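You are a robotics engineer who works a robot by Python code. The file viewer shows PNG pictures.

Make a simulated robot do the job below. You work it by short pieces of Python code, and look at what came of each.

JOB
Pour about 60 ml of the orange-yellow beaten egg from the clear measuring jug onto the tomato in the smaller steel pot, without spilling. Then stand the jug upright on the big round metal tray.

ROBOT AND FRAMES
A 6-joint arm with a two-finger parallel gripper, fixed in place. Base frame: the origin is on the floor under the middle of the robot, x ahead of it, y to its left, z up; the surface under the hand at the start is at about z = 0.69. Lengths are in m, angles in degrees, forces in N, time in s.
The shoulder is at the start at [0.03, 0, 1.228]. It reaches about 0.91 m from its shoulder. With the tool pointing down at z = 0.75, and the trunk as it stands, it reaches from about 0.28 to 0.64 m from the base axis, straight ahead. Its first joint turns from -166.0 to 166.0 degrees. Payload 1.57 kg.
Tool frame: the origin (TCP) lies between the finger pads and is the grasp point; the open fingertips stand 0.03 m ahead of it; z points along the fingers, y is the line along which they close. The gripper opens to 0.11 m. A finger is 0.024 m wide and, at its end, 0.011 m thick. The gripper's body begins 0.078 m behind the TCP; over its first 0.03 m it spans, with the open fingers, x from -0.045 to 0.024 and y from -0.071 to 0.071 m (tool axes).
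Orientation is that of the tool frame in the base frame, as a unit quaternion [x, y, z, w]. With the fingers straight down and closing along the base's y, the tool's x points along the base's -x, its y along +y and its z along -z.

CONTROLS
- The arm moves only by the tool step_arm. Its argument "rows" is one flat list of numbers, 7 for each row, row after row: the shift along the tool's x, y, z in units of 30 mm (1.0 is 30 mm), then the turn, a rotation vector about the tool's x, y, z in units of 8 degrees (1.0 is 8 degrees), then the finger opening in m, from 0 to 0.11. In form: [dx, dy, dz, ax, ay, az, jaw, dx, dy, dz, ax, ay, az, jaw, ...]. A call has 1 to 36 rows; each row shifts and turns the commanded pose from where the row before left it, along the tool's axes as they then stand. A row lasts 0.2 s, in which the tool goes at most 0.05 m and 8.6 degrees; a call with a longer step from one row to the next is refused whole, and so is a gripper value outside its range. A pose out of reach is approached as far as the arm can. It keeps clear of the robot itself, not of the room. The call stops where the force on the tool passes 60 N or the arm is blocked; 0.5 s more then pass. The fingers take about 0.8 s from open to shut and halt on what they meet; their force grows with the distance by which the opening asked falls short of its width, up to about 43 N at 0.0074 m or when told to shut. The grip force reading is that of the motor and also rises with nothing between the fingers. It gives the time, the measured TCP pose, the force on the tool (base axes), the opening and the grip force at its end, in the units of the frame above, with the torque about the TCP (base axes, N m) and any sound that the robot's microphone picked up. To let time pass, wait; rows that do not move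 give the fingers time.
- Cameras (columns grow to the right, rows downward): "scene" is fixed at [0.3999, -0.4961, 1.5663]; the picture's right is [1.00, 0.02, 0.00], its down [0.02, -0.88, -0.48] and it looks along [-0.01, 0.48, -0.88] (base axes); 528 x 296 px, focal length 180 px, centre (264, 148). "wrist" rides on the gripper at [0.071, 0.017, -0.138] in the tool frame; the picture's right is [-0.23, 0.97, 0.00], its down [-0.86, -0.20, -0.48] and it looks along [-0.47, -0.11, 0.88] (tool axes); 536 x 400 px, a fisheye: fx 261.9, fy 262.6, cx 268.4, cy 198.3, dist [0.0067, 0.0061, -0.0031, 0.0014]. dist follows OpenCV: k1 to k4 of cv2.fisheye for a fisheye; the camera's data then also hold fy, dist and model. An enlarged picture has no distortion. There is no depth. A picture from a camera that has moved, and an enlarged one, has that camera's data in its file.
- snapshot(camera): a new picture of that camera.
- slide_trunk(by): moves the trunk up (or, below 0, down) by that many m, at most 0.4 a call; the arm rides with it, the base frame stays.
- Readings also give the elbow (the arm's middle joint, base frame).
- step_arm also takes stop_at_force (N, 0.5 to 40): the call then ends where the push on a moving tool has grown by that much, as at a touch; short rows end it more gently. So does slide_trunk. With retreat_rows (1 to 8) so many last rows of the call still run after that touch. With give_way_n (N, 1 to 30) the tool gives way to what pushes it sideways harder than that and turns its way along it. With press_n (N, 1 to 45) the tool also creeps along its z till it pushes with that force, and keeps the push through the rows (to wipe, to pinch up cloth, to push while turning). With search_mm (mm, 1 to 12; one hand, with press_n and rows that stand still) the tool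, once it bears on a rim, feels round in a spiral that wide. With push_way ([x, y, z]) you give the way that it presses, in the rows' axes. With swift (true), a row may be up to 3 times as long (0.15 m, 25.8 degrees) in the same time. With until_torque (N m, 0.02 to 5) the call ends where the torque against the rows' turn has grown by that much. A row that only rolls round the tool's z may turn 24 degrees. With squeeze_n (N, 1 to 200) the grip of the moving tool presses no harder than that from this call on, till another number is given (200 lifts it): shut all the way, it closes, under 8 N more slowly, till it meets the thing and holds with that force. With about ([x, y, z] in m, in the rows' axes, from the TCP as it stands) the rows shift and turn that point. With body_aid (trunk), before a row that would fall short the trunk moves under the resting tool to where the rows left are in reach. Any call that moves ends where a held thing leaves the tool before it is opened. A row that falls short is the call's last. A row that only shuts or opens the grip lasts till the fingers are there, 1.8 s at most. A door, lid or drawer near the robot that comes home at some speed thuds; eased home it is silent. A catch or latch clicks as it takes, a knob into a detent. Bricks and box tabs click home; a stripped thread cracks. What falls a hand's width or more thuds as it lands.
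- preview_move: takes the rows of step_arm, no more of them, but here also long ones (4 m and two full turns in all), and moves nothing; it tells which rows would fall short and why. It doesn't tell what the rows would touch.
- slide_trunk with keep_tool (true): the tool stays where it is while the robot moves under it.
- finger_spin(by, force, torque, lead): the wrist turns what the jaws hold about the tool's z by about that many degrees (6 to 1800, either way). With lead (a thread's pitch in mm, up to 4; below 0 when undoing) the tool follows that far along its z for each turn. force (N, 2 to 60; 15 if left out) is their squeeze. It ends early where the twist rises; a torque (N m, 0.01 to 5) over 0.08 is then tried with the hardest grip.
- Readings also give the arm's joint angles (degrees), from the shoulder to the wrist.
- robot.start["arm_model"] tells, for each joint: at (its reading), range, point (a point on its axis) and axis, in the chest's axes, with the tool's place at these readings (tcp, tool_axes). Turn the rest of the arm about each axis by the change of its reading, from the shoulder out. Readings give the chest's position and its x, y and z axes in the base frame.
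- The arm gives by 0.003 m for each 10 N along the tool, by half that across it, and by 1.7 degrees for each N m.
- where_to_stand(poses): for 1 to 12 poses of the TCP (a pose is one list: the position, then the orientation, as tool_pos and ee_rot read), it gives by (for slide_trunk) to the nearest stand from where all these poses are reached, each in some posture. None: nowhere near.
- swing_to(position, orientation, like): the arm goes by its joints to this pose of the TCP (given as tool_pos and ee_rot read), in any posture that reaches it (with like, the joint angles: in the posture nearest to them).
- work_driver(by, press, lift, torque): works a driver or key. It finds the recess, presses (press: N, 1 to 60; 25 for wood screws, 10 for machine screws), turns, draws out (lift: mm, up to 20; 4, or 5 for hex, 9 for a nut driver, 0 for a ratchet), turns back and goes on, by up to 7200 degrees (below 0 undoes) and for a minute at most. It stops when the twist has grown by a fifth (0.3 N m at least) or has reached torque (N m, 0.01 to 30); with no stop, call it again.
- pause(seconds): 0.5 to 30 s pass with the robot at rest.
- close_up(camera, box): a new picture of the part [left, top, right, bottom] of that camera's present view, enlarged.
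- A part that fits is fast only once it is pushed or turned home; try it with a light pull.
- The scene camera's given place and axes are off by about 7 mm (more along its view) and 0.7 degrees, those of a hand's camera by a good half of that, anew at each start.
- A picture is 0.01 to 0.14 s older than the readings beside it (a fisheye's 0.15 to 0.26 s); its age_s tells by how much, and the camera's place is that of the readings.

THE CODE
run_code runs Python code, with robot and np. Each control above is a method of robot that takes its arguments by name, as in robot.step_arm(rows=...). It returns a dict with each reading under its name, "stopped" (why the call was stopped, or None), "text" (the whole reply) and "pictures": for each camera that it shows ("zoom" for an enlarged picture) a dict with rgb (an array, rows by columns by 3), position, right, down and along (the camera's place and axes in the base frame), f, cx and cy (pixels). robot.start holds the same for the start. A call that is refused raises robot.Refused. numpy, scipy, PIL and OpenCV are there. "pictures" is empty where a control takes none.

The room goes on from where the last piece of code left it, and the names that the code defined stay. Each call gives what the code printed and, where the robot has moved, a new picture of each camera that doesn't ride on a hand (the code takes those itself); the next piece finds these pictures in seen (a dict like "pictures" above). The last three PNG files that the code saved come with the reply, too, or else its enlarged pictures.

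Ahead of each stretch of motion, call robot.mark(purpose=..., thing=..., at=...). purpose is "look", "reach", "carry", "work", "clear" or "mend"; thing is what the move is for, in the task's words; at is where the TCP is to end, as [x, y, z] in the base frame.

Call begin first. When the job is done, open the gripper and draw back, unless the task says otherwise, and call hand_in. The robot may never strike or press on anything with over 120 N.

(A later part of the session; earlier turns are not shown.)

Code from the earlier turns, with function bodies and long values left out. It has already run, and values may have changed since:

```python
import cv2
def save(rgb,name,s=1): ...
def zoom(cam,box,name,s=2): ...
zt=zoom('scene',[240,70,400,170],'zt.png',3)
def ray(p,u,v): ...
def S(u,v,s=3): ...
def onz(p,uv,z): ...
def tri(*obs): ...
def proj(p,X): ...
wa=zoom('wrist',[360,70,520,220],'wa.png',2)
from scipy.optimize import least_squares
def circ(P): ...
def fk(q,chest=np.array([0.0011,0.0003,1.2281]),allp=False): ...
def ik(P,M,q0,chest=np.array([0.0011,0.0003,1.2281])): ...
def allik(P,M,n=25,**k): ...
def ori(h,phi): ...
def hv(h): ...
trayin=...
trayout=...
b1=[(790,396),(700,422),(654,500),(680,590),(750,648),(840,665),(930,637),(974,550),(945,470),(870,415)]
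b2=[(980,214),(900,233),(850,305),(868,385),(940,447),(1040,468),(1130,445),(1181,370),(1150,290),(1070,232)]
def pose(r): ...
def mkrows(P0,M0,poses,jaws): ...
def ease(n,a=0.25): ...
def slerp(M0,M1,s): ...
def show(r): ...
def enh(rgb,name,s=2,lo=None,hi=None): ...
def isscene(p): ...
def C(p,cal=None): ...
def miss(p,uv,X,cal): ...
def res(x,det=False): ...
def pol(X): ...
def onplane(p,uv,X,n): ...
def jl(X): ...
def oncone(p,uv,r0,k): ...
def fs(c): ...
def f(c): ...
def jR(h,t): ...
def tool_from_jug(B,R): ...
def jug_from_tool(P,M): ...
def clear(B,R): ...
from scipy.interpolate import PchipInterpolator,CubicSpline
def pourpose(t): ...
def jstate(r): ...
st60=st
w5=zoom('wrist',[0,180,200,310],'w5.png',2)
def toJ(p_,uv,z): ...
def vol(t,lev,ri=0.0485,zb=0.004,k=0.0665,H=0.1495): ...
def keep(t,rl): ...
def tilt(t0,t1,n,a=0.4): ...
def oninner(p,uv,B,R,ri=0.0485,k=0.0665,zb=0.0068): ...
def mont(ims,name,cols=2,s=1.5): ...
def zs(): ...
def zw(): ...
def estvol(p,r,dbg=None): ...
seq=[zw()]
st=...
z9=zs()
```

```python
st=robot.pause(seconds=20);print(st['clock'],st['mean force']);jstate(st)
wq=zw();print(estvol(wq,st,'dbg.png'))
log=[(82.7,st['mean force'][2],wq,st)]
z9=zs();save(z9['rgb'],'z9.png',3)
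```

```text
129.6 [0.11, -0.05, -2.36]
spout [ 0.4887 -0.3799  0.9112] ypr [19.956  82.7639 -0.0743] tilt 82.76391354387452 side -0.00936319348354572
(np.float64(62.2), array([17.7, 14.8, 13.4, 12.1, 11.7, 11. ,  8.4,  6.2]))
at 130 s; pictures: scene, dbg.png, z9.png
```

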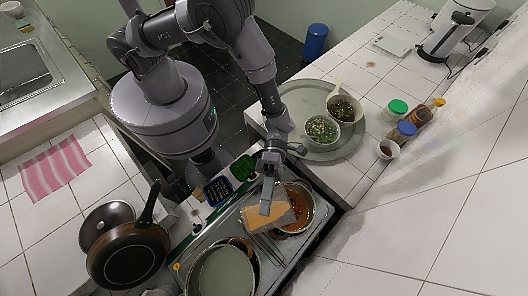

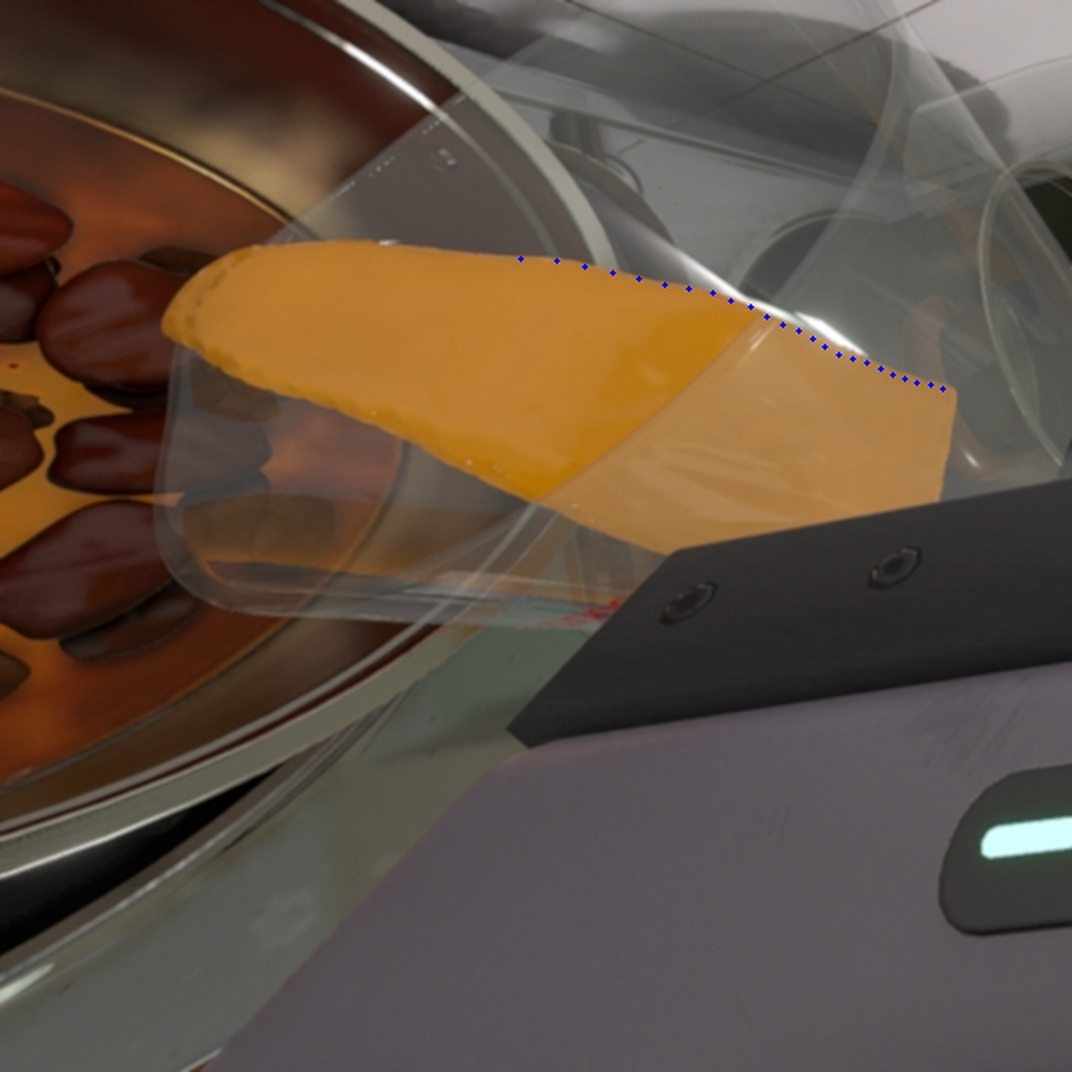

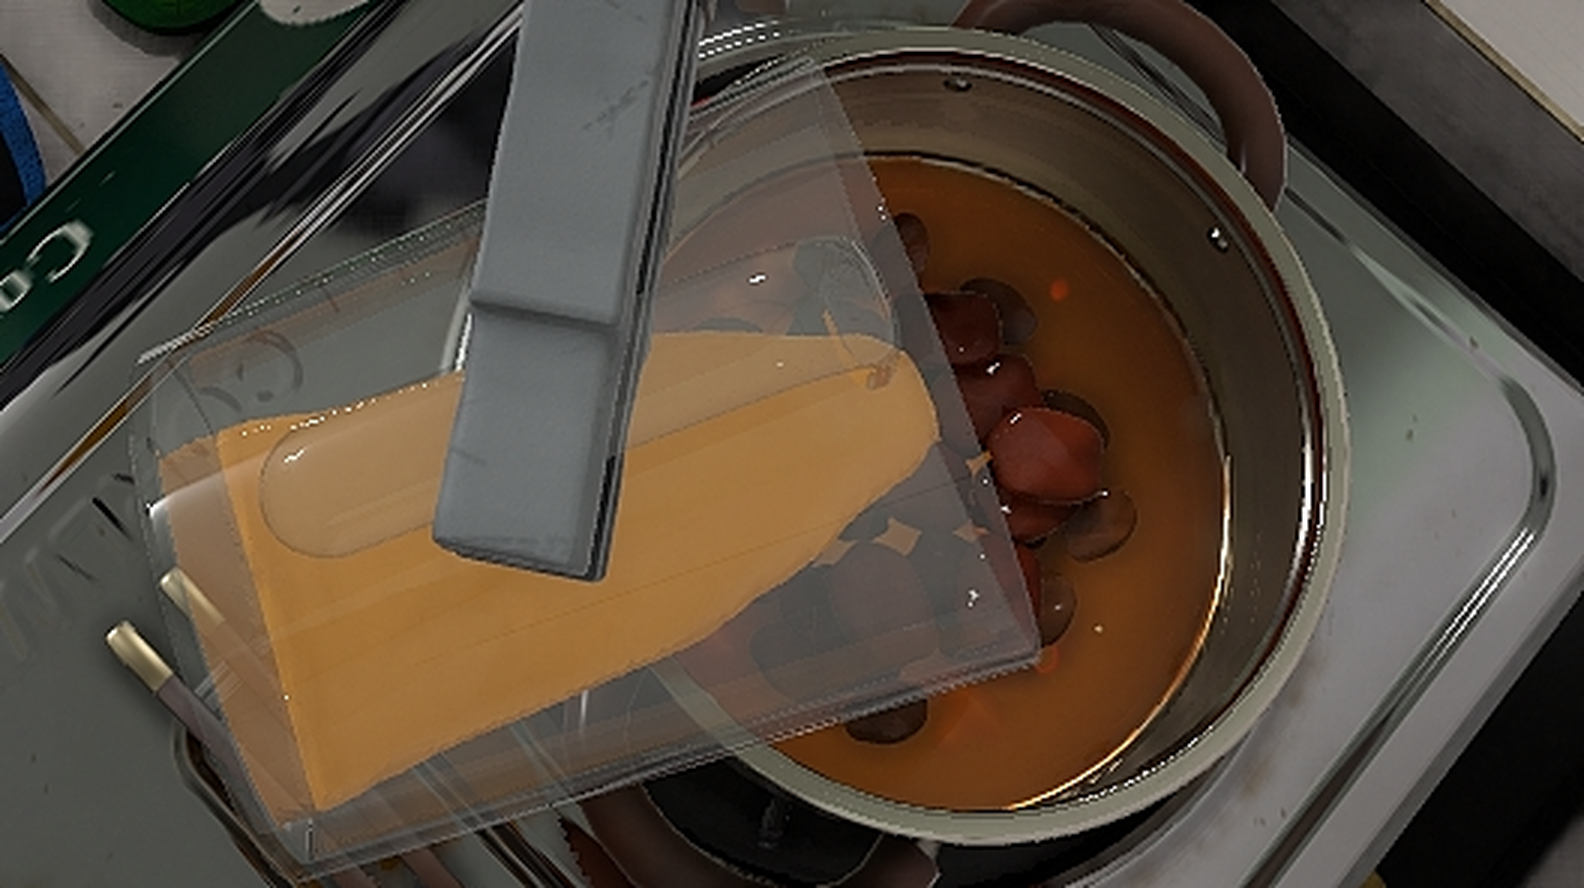

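```python
st=tilt(83,86,4);jstate(st);print(st['clock'])
seq=[]
for i in range(4):
    st=robot.pause(seconds=1.0);seq.append(zw());print(st['clock'],st['mean force'],estvol(seq[-1],st))
mont([z['rgb'][60:360] for z in seq],'m9.png',s=1.3)
st=robot.pause(seconds=20);print(st['clock'],st['mean force']);jstate(st)
wq=zw();print(estvol(wq,st,'dbg.png'))
log.append((85.7,st['mean force'][2],wq,st))
z9=zs();save(z9['rgb'],'z9.png',3)
```

```text
rows 4 max step mm 3.1 deg 1.02
spout [ 0.4897 -0.3786  0.9104] ypr [23.6265 85.8554  3.7306] tilt 85.86421842861722 side 0.2694325473486014
131.7
132.8 [-0.34, 0.08, -2.42] (np.float64(22.3), array([12.3,  0. ,  0. ,  0. ,  0. , 10.6,  9.3,  6.9]))
134.1 [0.15, 0.04, -2.73] (np.float64(22.5), array([13.1,  0. ,  0. ,  0. ,  0. ,  9.9,  8.8,  6.6]))
135.3 [-0.1, 0.13, -2.23] (np.float64(32.9), array([10.3,  9.5, 10. ,  0. ,  0. , 11.2,  8.6,  6.3]))
136.6 [-0.02, 0.07, -2.18] (np.float64(28.8), array([10.8,  9.5,  0. ,  0. ,  0. ,  9.1,  9.5,  5.6]))
157.7 [0.0, 0.01, -2.11]
spout [ 0.49   -0.3788  0.9106] ypr [23.0823 85.7845  3.2678] tilt 85.79139018843473 side 0.2400792222498206
(np.float64(41.6), array([11.8, 10.2,  9.7,  9.5,  9.3,  9. ,  7.4,  5.7]))
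at 158 s; pictures: scene, m9.png, dbg.png, z9.png
```

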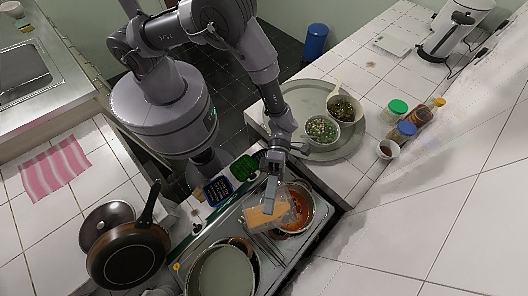

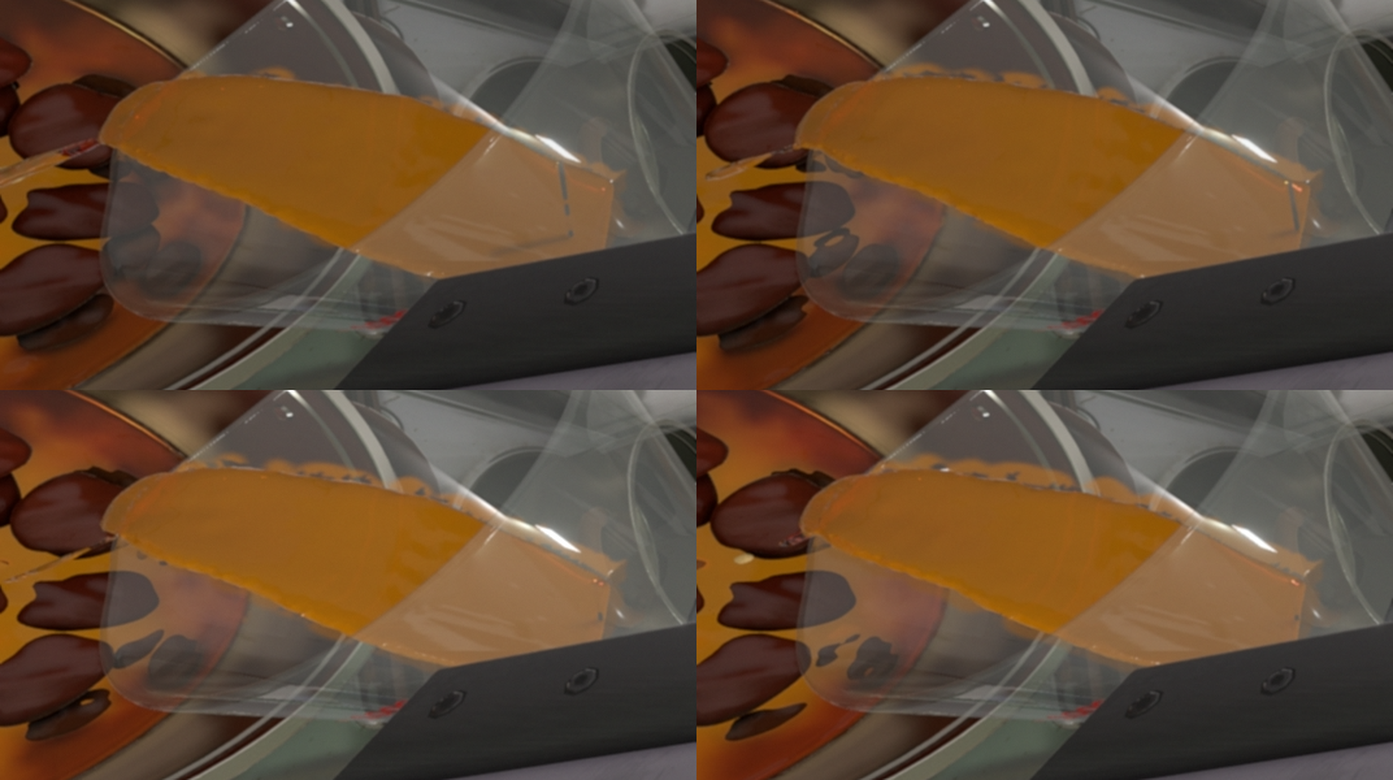

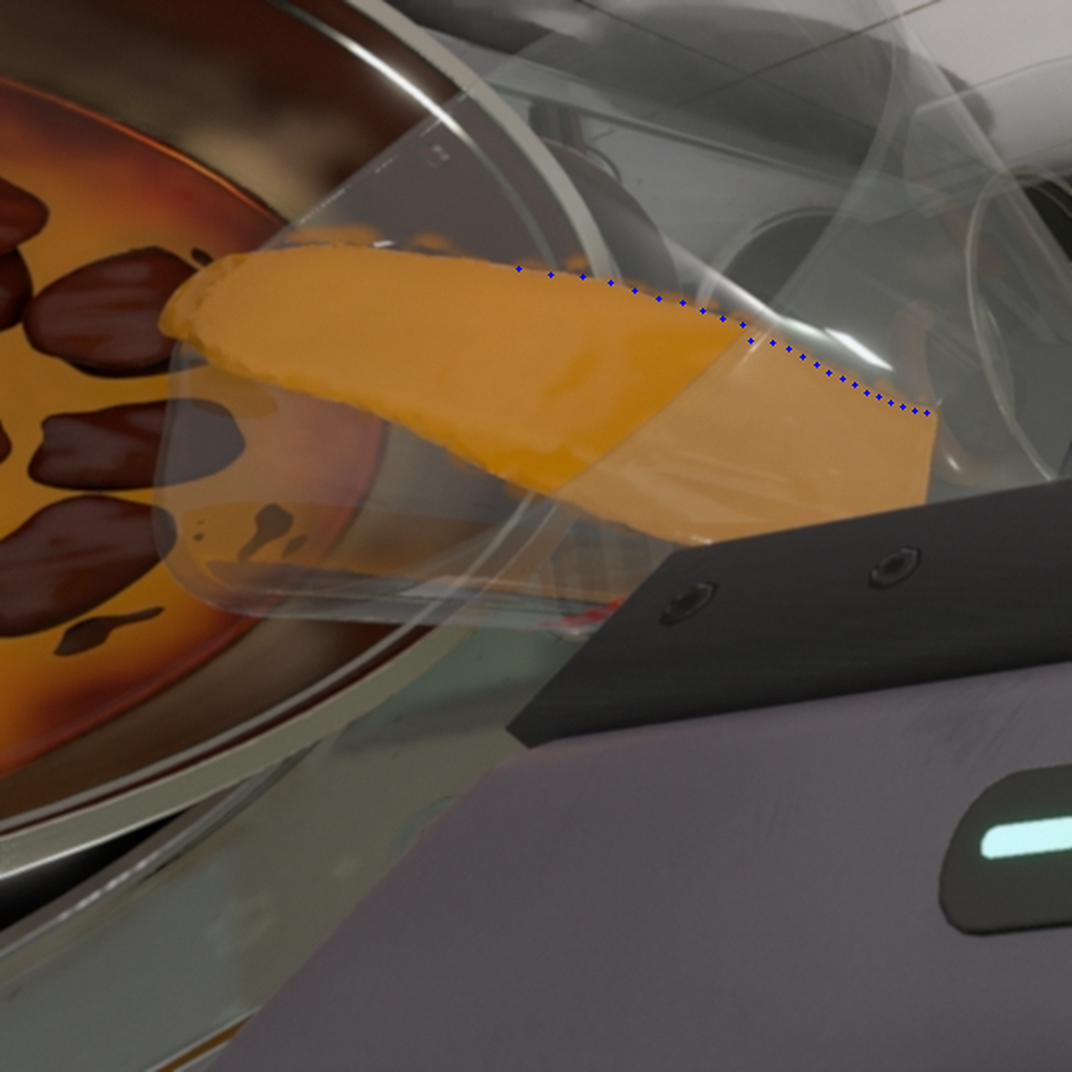

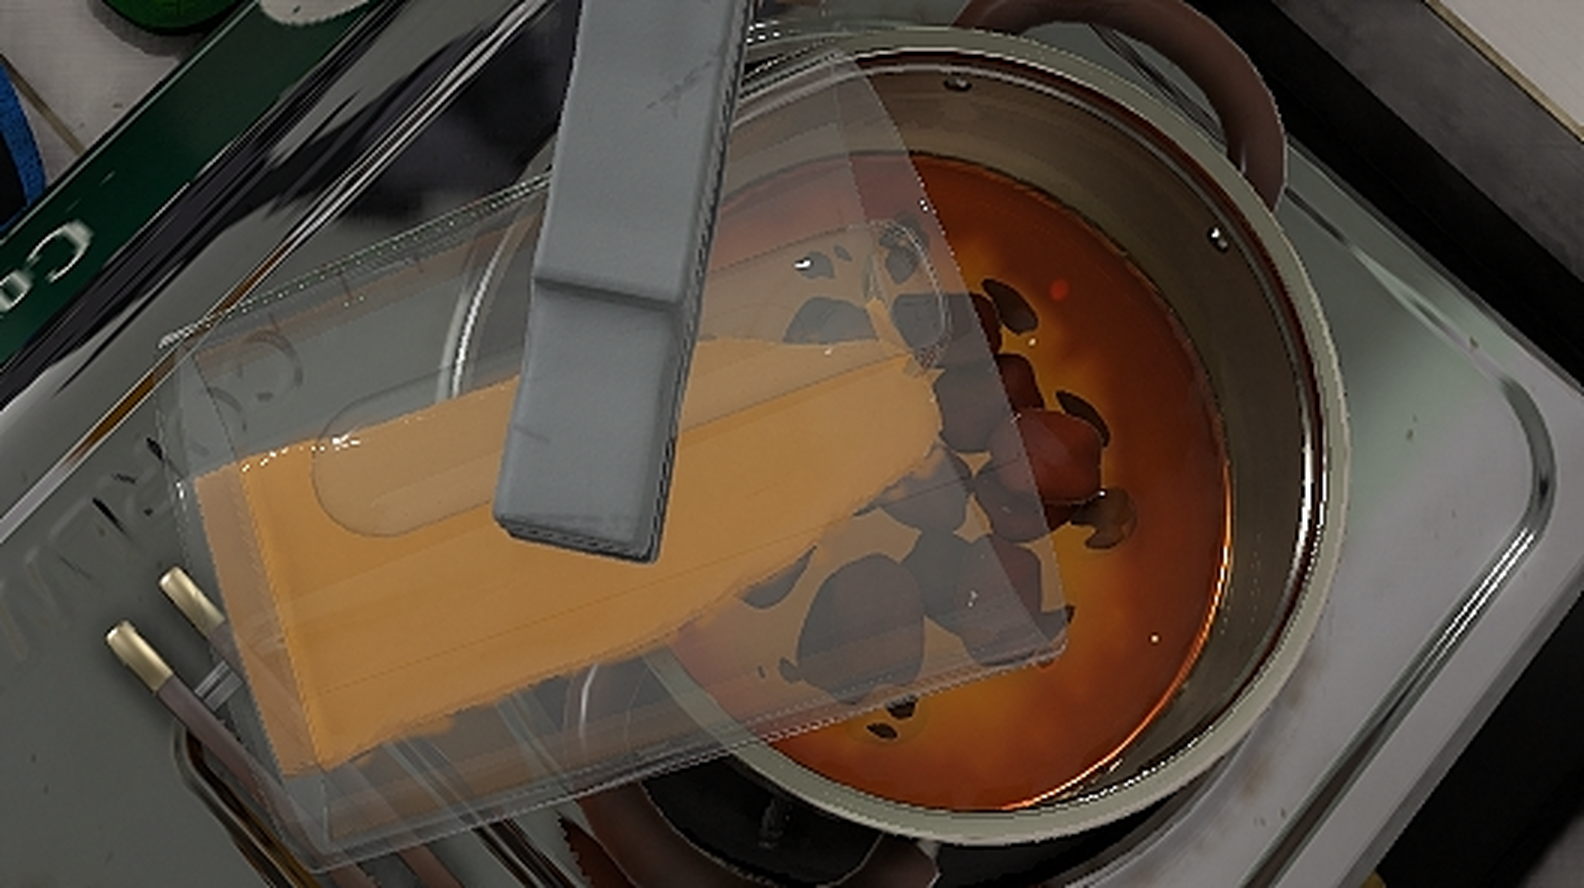

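```python
st=tilt(86,88.2,3);jstate(st);print(st['clock'])
seq=[]
for i in range(4):
    st=robot.pause(seconds=2.0);seq.append(zw());print(st['clock'],st['mean force'],estvol(seq[-1],st))
mont([z['rgb'][60:360] for z in seq],'m9.png',s=1.3)
z9=zs();save(z9['rgb'],'z9.png',3)
```

```text
rows 3 max step mm 3.1 deg 0.99
spout [ 0.4879 -0.3812  0.9093] ypr [21.6089 88.2873  1.8711] tilt 88.28821684423433 side 0.055914446188165226
158.6
160.7 [0.05, 0.21, -2.11] (np.float64(28.6), array([7.7, 6.9, 7.4, 7.8, 7. , 7.1, 6.3, 4.9]))
163.0 [-0.16, -0.03, -2.18] (np.float64(26.9), array([7.5, 6.6, 7.2, 7.7, 6.6, 7.1, 6.3, 4.9]))
165.0 [-0.05, -0.11, -1.99] (np.float64(28.9), array([7.7, 6.9, 7.4, 7.7, 7. , 8.1, 6.5, 4.9]))
167.0 [-0.07, -0.1, -1.97] (np.float64(29.9), array([7.8, 7.1, 7.5, 7.8, 7.2, 8.5, 6.5, 4.9]))
at 167 s; pictures: scene, m9.png, z9.png
```

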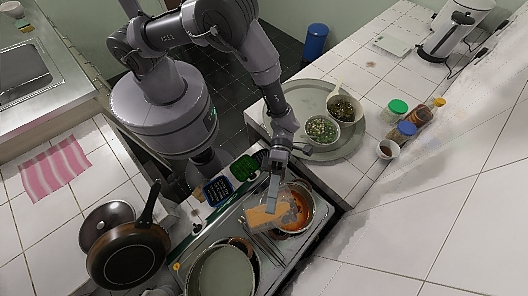

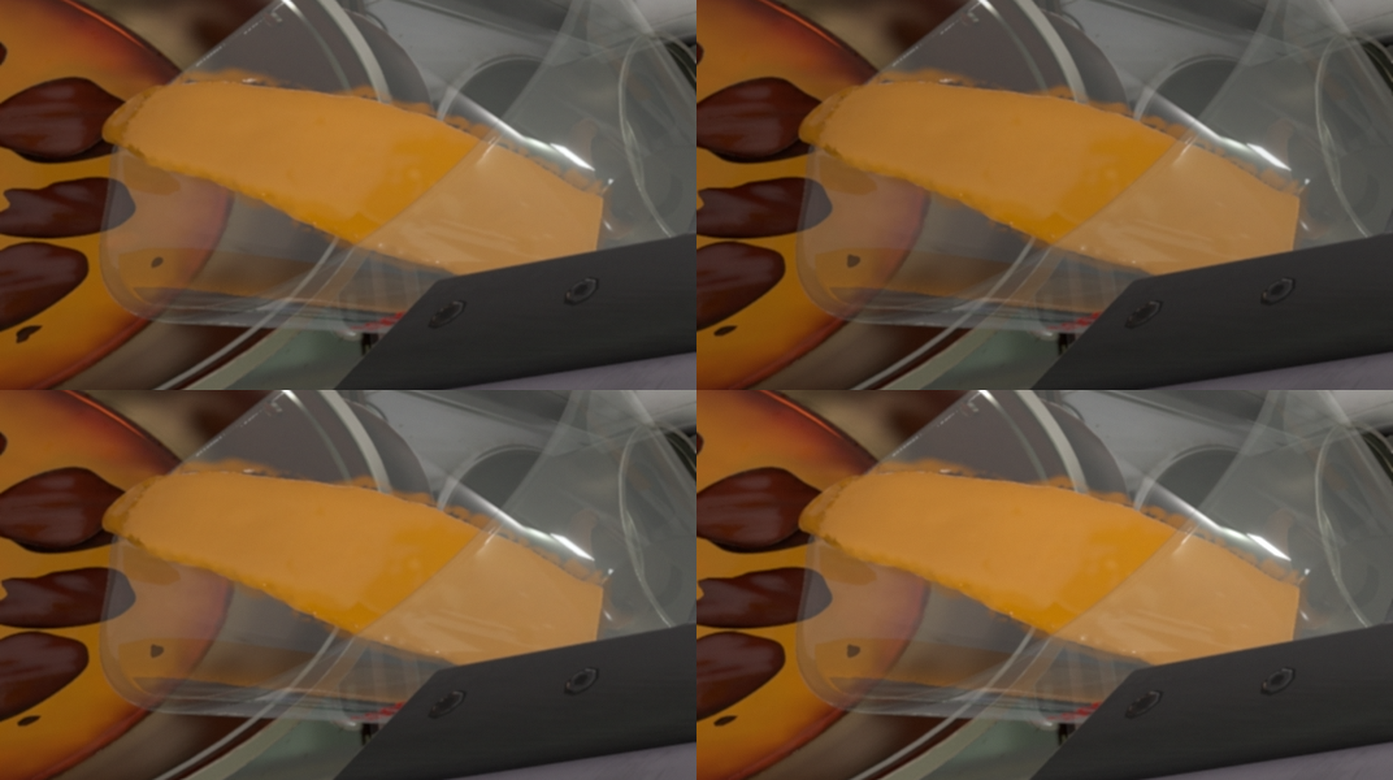

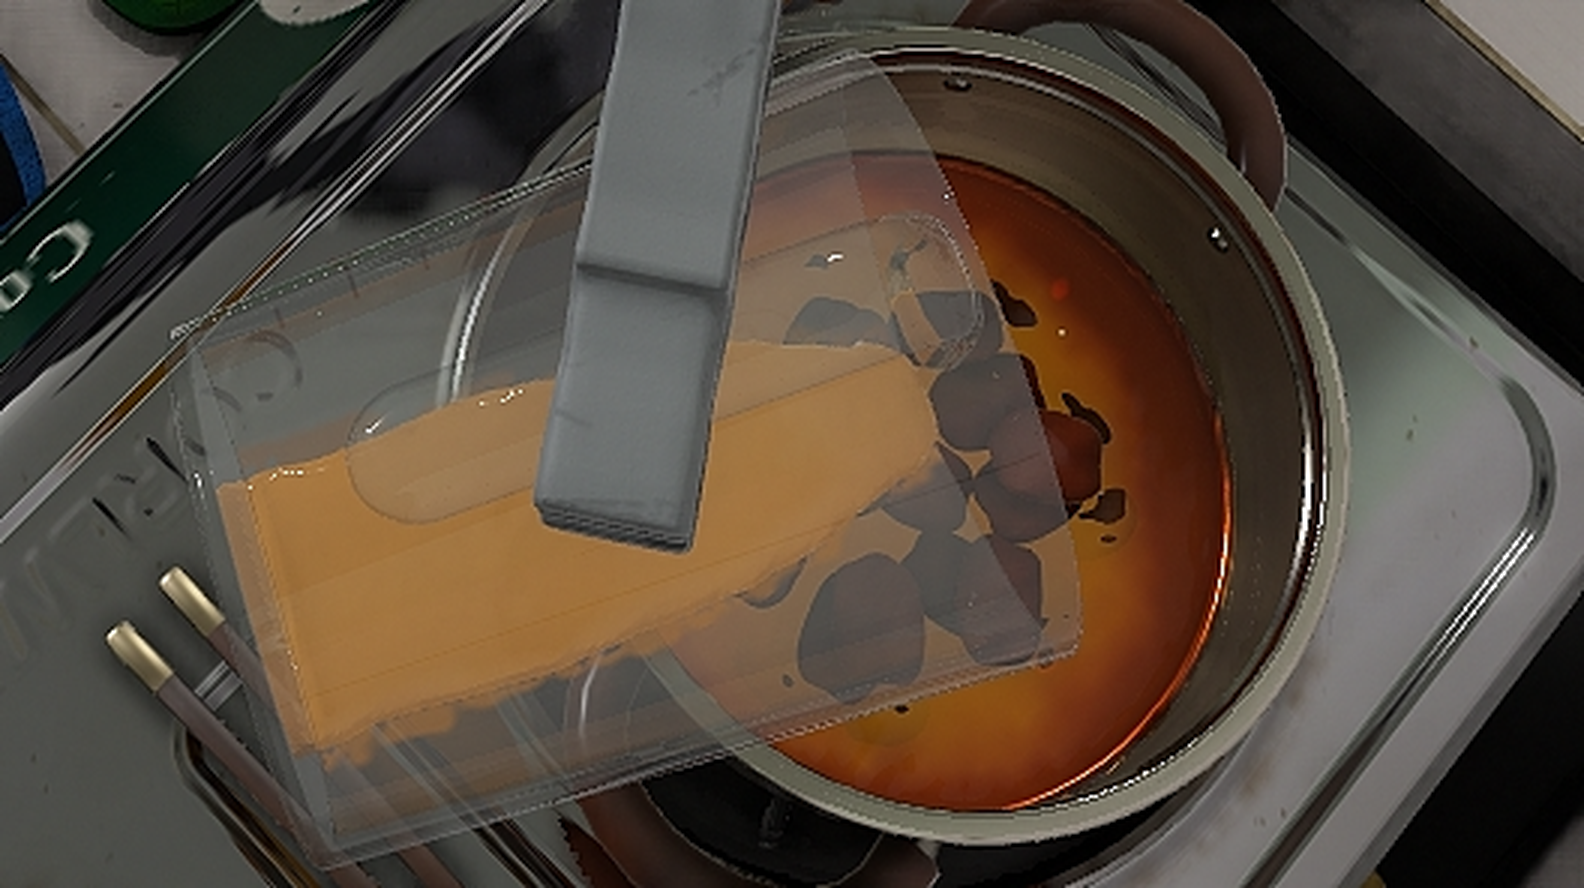

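```python
st=robot.pause(seconds=30);print(st['clock'],st['mean force']);jstate(st)
wq=zw();print(estvol(wq,st,'dbg.png'))
log.append((88.2,st['mean force'][2],wq,st))
```

```text
197.0 [0.03, 0.03, -1.98]
spout [ 0.4877 -0.3811  0.9091] ypr [22.8586 88.3591  3.0395] tilt 88.36143482458023 side 0.08699392969675164
(np.float64(27.3), array([7.8, 6.9, 7.4, 7.8, 7.2, 6.8, 6.3, 4.9]))
at 197 s; pictures: scene, dbg.png
```

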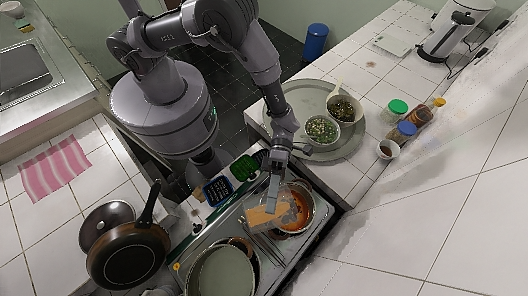

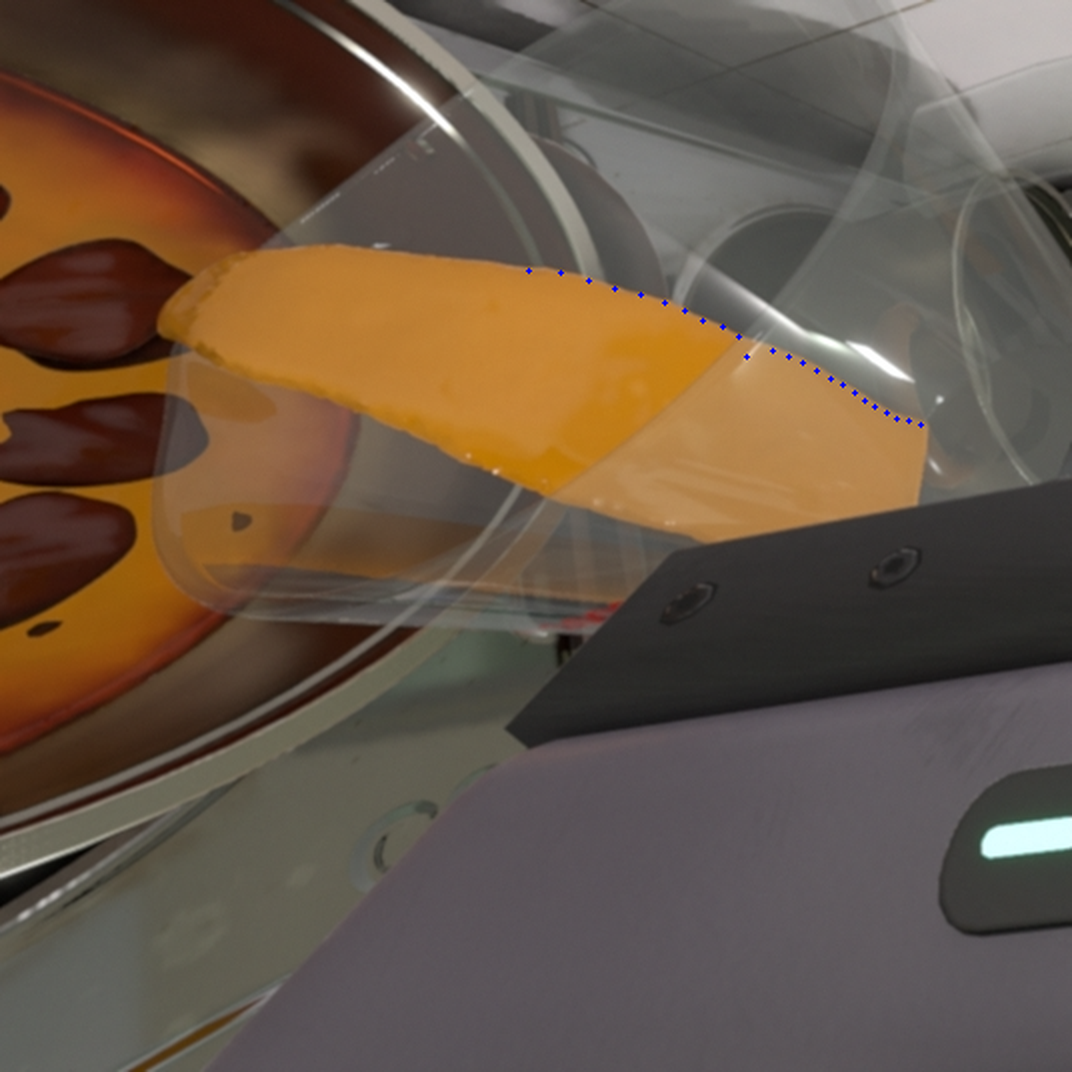

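```python
st=tilt(88.2,90.5,3);jstate(st);print(st['clock'])
seq=[]
for i in range(2):
    st=robot.pause(seconds=2.0);seq.append(zw());print(st['clock'],st['mean force'],estvol(seq[-1],st))
mont([z['rgb'][60:360] for z in seq],'m9.png',s=1.3)
z9=zs();save(z9['rgb'],'z9.png',3)
```

```text
rows 3 max step mm 3.2 deg 1.04
spout [ 0.4907 -0.379   0.9109] ypr [116.2215  89.6733  96.3969] tilt 90.03639831981815 side 0.3246565257603291
197.8
199.9 [0.0, 0.14, -2.06] (np.float64(20.8), array([4.9, 5.1, 5.6, 5.9, 3.6, 6.4, 5.8, 5. ]))
202.2 [0.02, 0.08, -1.91] (np.float64(17.5), array([3.8, 4.4, 4.3, 4.5, 3.2, 7.1, 6.5, 4.2]))
at 203 s; pictures: scene, m9.png, z9.png
```

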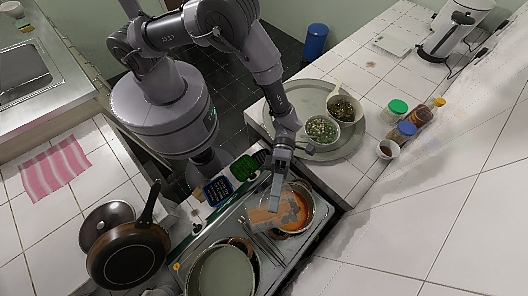

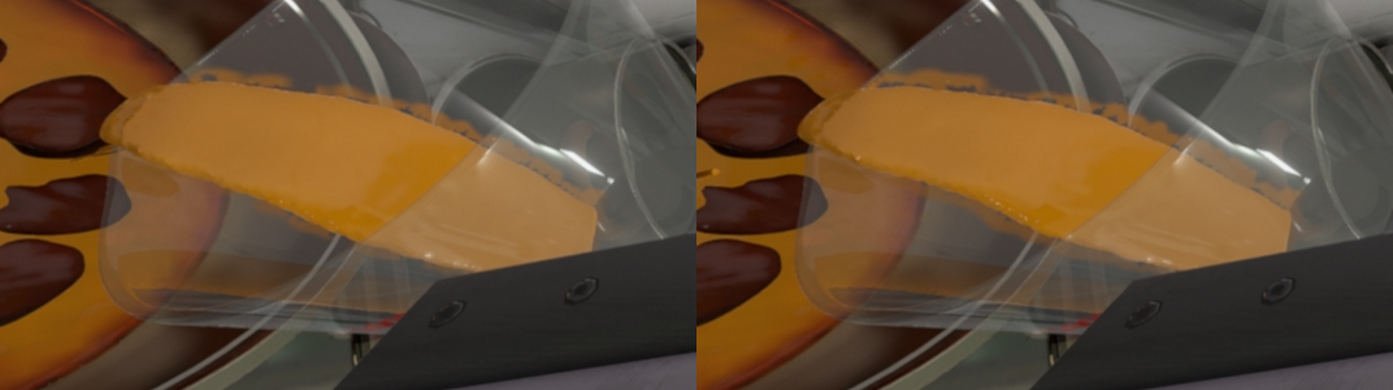

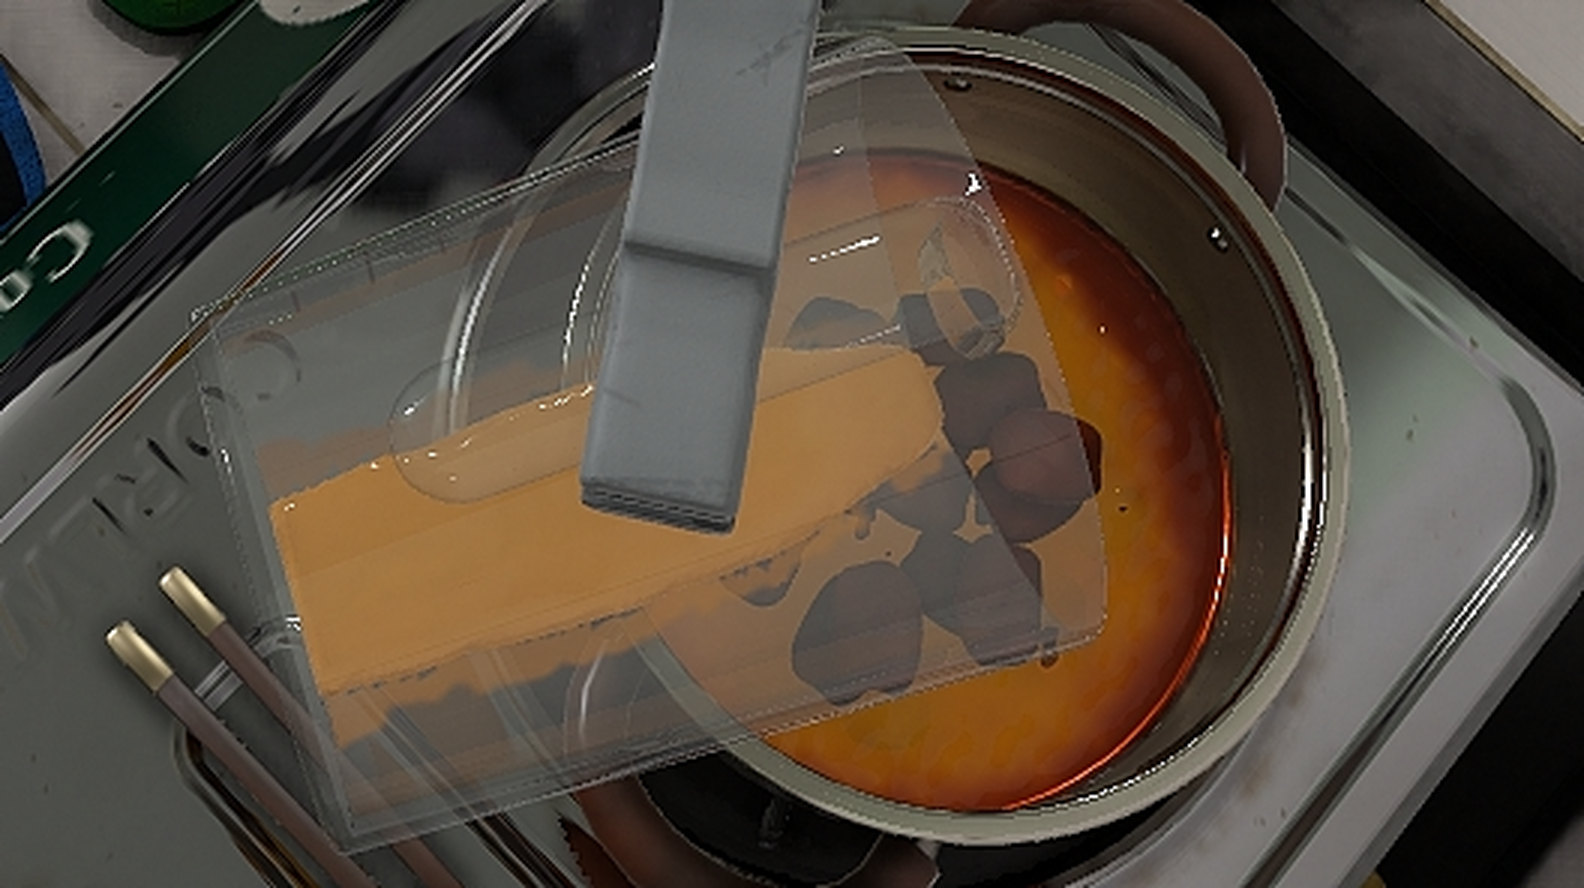

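```python
st=tilt(90.5,45,10,0.3);jstate(st);show(st)
st=robot.pause(seconds=30);print(st['clock'],st['mean force'])
wq=zw();save(wq['rgb'],'w10.png',2)
z10=zoom('scene',[222,178,332,244],'z10.png',3)
```

```text
rows 10 max step mm 16.9 deg 5.79
spout [ 0.4877 -0.3801  0.9867] ypr [20.0503 45.1074  0.5158] tilt 45.10967004444848 side 0.364002805716269
{'stopped': None, 'clock': 205.5, 'tool_pos': [0.3318, -0.431, 1.0641], 'ee_rot': [0.766, -0.314, 0.199, 0.525], 'wrist_force': [-0.5, -0.1, -2.0], 'moment': [-0.06, 0.04, 0.02], 'finger_gap': 0.0093, 'finger_force': 43.4, 'joint angles': [33.7, 43.2, 0.0, 123.3, -136.8, 72.6, -80.1], 'elbow': [0.2474, -0.1439, 1.4556], "joints allow a turn about the tool's z of": [250.0, -90.0], 'trunk travel left (down, up)': [-0.222, 0.368], 'chest position': [0.0011, 0.0003, 1.2281]}
235.6 [-0.01, -0.01, -1.85]
at 236 s; pictures: scene, w10.png, z10.png
```

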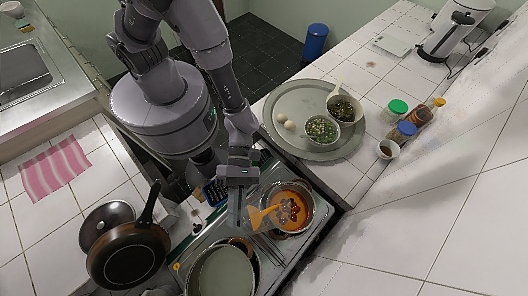

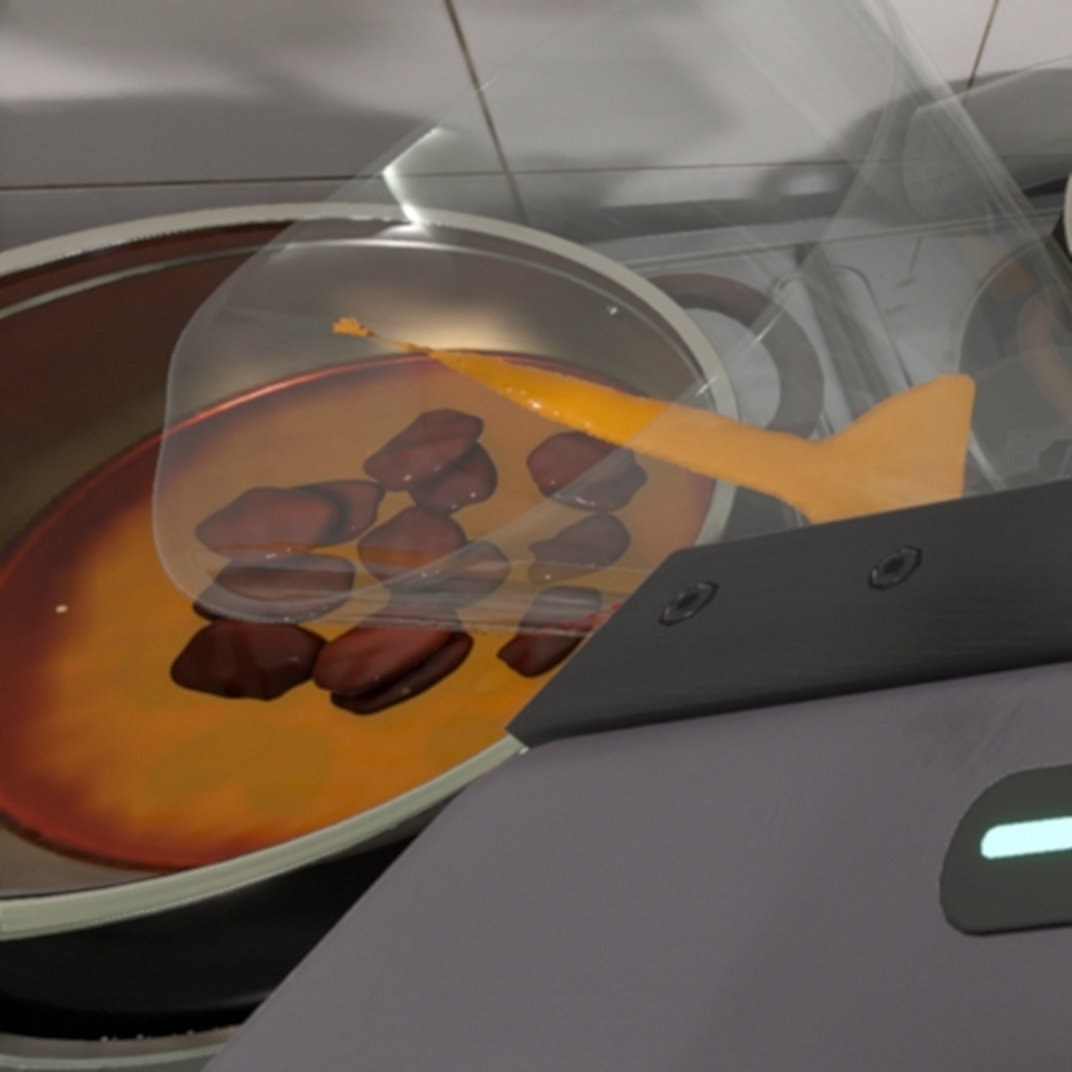

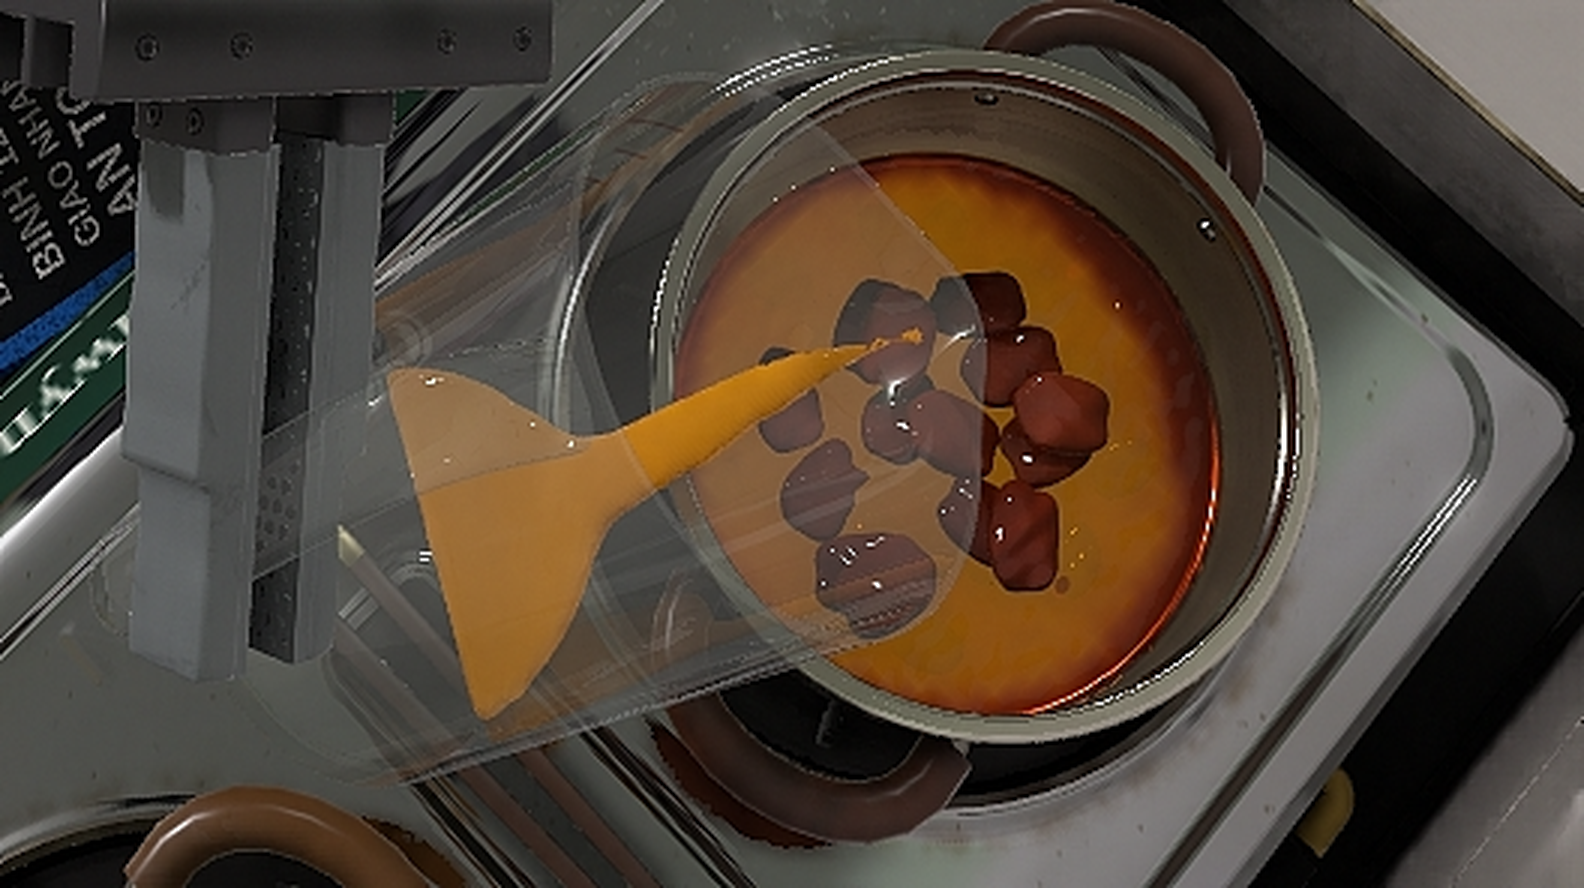

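```python
ct=C(zt)
print('in',circ([onz(ct,S(*q),0.797) for q in trayin]))
for z in (0.81,0.82): print('out',z,circ([onz(ct,S(*q),z) for q in trayout]))
# tray floor height from both cameras
tw=[(330,676),(400,662),(470,663),(540,683),(595,722),(628,775),(638,830),(625,895),(595,950),(565,985)]
def f(c): return np.array([np.linalg.norm(onz(p_,uv,c[2])[:2]-c[:2])-c[3] for p_,uv in [(ct,S(*q)) for q in trayin[:5]+trayin[10:]]+[(C(wa),S(*q,2)) for q in tw[4:]]])
s_=least_squares(f,[.65,.11,.797,.21]);print('tray floor',s_.x,np.abs(s_.fun).max())
print('stain',tri((ct,S(660,272)),(C(wa),S(487,865,2))))
print('bowl1',circ([onz(ct,S(*q),.855) for q in b1]),'bowl2',circ([onz(ct,S(*q),.87) for q in b2]))
print('eggs',onz(ct,S(454,431),0.819),onz(ct,S(526,492),0.819),'spoon',onz(ct,S(610,590),0.87),'paddle',onz(ct,S(847,265),0.8))
for xy in [(0.59,0.2)]:
  for h in (20,30,43,55,70,85):
    P,M=tool_from_jug(np.r_[xy,0.798],jR(h,0));q,e=ik(P,M,[-30,60,0,110,-130,80,-30])
    P2,M2=tool_from_jug(np.r_[xy,0.92],jR(h,0));q2,e2=ik(P2,M2,q)
    print(h,P,q.round(0),round(e,4),q2.round(0),round(e2,4))
w11=zoom('wrist',[130,40,370,270],'w11.png',2)
```

```text
in (array([0.6511, 0.1001]), np.float64(0.2146363723342733), np.float64(0.0021256231214599425))
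out 0.81 (array([0.6493, 0.1082]), np.float64(0.26806205218955714), np.float64(0.002012619705440269))
out 0.82 (array([0.6461, 0.1002]), np.float64(0.2644987559450401), np.float64(0.0019858663467329923))
tray floor [0.6497 0.0978 0.803  0.2112] 0.0022803105816580627
stain (array([0.6218, 0.2216, 0.7874]), [0.0005842673427668821, 0.0005842673427671335])
bowl1 (array([ 0.6687, -0.0145]), np.float64(0.08488249657391386), np.float64(0.0006972692710597658)) bowl2 (array([0.7902, 0.1047]), np.float64(0.09099609333646566), np.float64(0.001483974729329192))
eggs [0.4844 0.0695 0.819 ] [0.5239 0.0281 0.819 ] spoon [ 0.5555 -0.0669  0.87  ] paddle [0.7364 0.2197 0.8   ]
20 [0.4966 0.1714 0.886 ] [-43.  78.   0.  71. -83.  89. -52.] 0.0 [-43.  61.   0.  83. -83.  93. -59.] 0.0
30 [0.503  0.1557 0.886 ] [-43.  74.   0.  84. -90.  79. -43.] 0.0 [-43.  57.   0.  94. -89.  83. -52.] 0.0
43 [0.5152 0.1372 0.886 ] [ -41.   71.    0.   96. -106.   71.  -32.] 0.0 [ -41.   52.    0.  107. -102.   72.  -42.] 0.0
55 [0.5299 0.123  0.886 ] [ -37.   69.    0.  105. -125.   69.  -23.] 0.0 [ -37.   49.    0.  116. -119.   66.  -33.] 0.0
70 [0.5518 0.1101 0.886 ] [ -29.   68.    0.  112. -152.   71.  -17.] 0.0 [ -29.   47.    0.  123. -145.   63.  -23.] 0.0
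85 [0.5764 0.1033 0.886 ] [ -24.   67.    0.  111. -164.   67.  -20.] 0.1064 [ -22.   46.    0.  124. -164.   59.  -21.] 0.0534
at 240 s; pictures: w11.png
```

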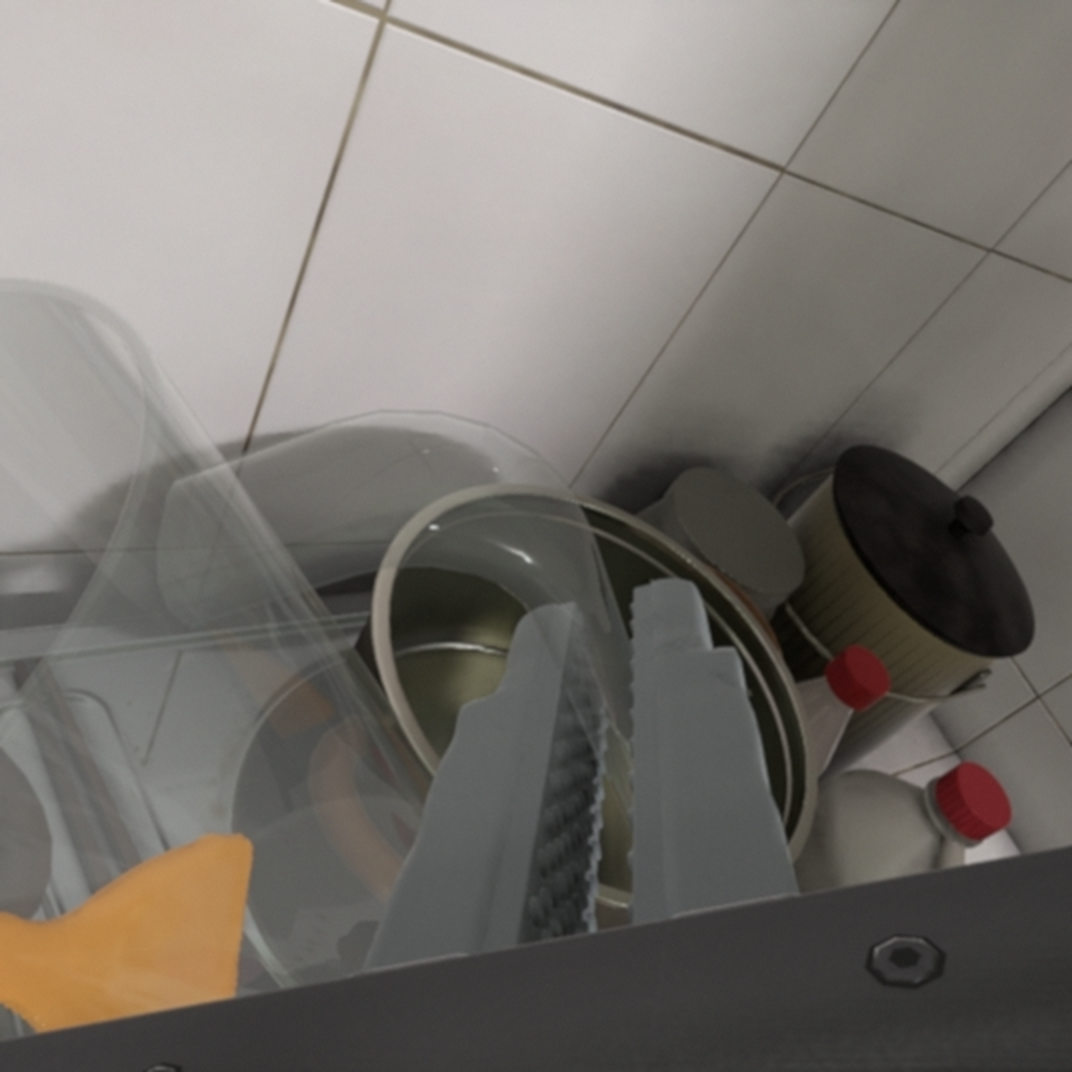

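```python
P0,M0=pose(st);Bn,Rn=jug_from_tool(P0,M0)
DEST=np.array([0.592,0.19]);HD=40
K2=np.array([np.r_[Bn,20,45],np.r_[0.455,-0.355,0.955,22,10],np.r_[0.56,-0.16,0.955,28,0],np.r_[0.588,0.04,0.94,36,0],np.r_[DEST[0],0.175,0.885,HD,0],np.r_[DEST,0.812,HD,0]])
d=np.r_[0,np.cumsum(np.linalg.norm(np.diff(K2[:,:3],axis=0),axis=1))];c2=PchipInterpolator(d/d[-1],K2)
poses=[];q=np.array(st['joint angles'])
for i,s in enumerate(ease(32,0.3)):
    k=c2(s);R=jR(k[3],k[4]);poses.append(tool_from_jug(k[:3],R))
    if i%3==1:
        q,e=ik(*poses[-1],q);print(k.round(3),round(clear(k[:3],R)[0],3),q.round(0),round(e,4))
rows=mkrows(P0,M0,poses,0)
print(robot.preview_move(rows=rows)['text'])
```

```text
[ 0.349 -0.429  0.935 20.098 41.666] 0.03 [  34.   42.    0.  125. -138.   71.  -76.] 0.0
[ 0.395 -0.404  0.946 20.702 25.884] 0.036 [  35.   38.    0.  128. -144.   63.  -56.] 0.0
[ 0.456 -0.354  0.955 22.021  9.906] 0.059 [  32.   37.    0.  132. -151.   61.  -35.] 0.0
[ 0.51  -0.279  0.955 24.172  3.576] 0.06 [  21.   38.    0.  132. -147.   63.  -27.] 0.0
[ 0.551 -0.191  0.955 26.959  0.257] 0.077 [   8.   39.    0.  131. -138.   65.  -25.] 0.0
[ 0.572 -0.1    0.953 30.31   0.   ] 0.138 [  -6.   40.    0.  129. -128.   66.  -27.] 0.0
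[ 0.585 -0.006  0.946 34.294  0.   ] 0.223 [ -18.   43.    0.  124. -118.   67.  -30.] 0.0
[ 0.59   0.091  0.93  37.679  0.   ] 0.314 [ -30.   48.    0.  117. -109.   69.  -35.] 0.0
[ 0.592  0.171  0.891 39.961  0.   ] 0.389 [ -38.   56.    0.  106. -103.   72.  -38.] 0.0
[ 0.592  0.188  0.838 40.     0.   ] 0.403 [ -40.   65.    0.   99. -102.   72.  -35.] 0.0
[ 0.592  0.19   0.812 40.     0.   ] 0.403 [ -40.   69.    0.   96. -103.   72.  -34.] 0.0
rows 32 max step mm 34.4 deg 6.53
every row is in reach
at 243 s; pictures: scene
```

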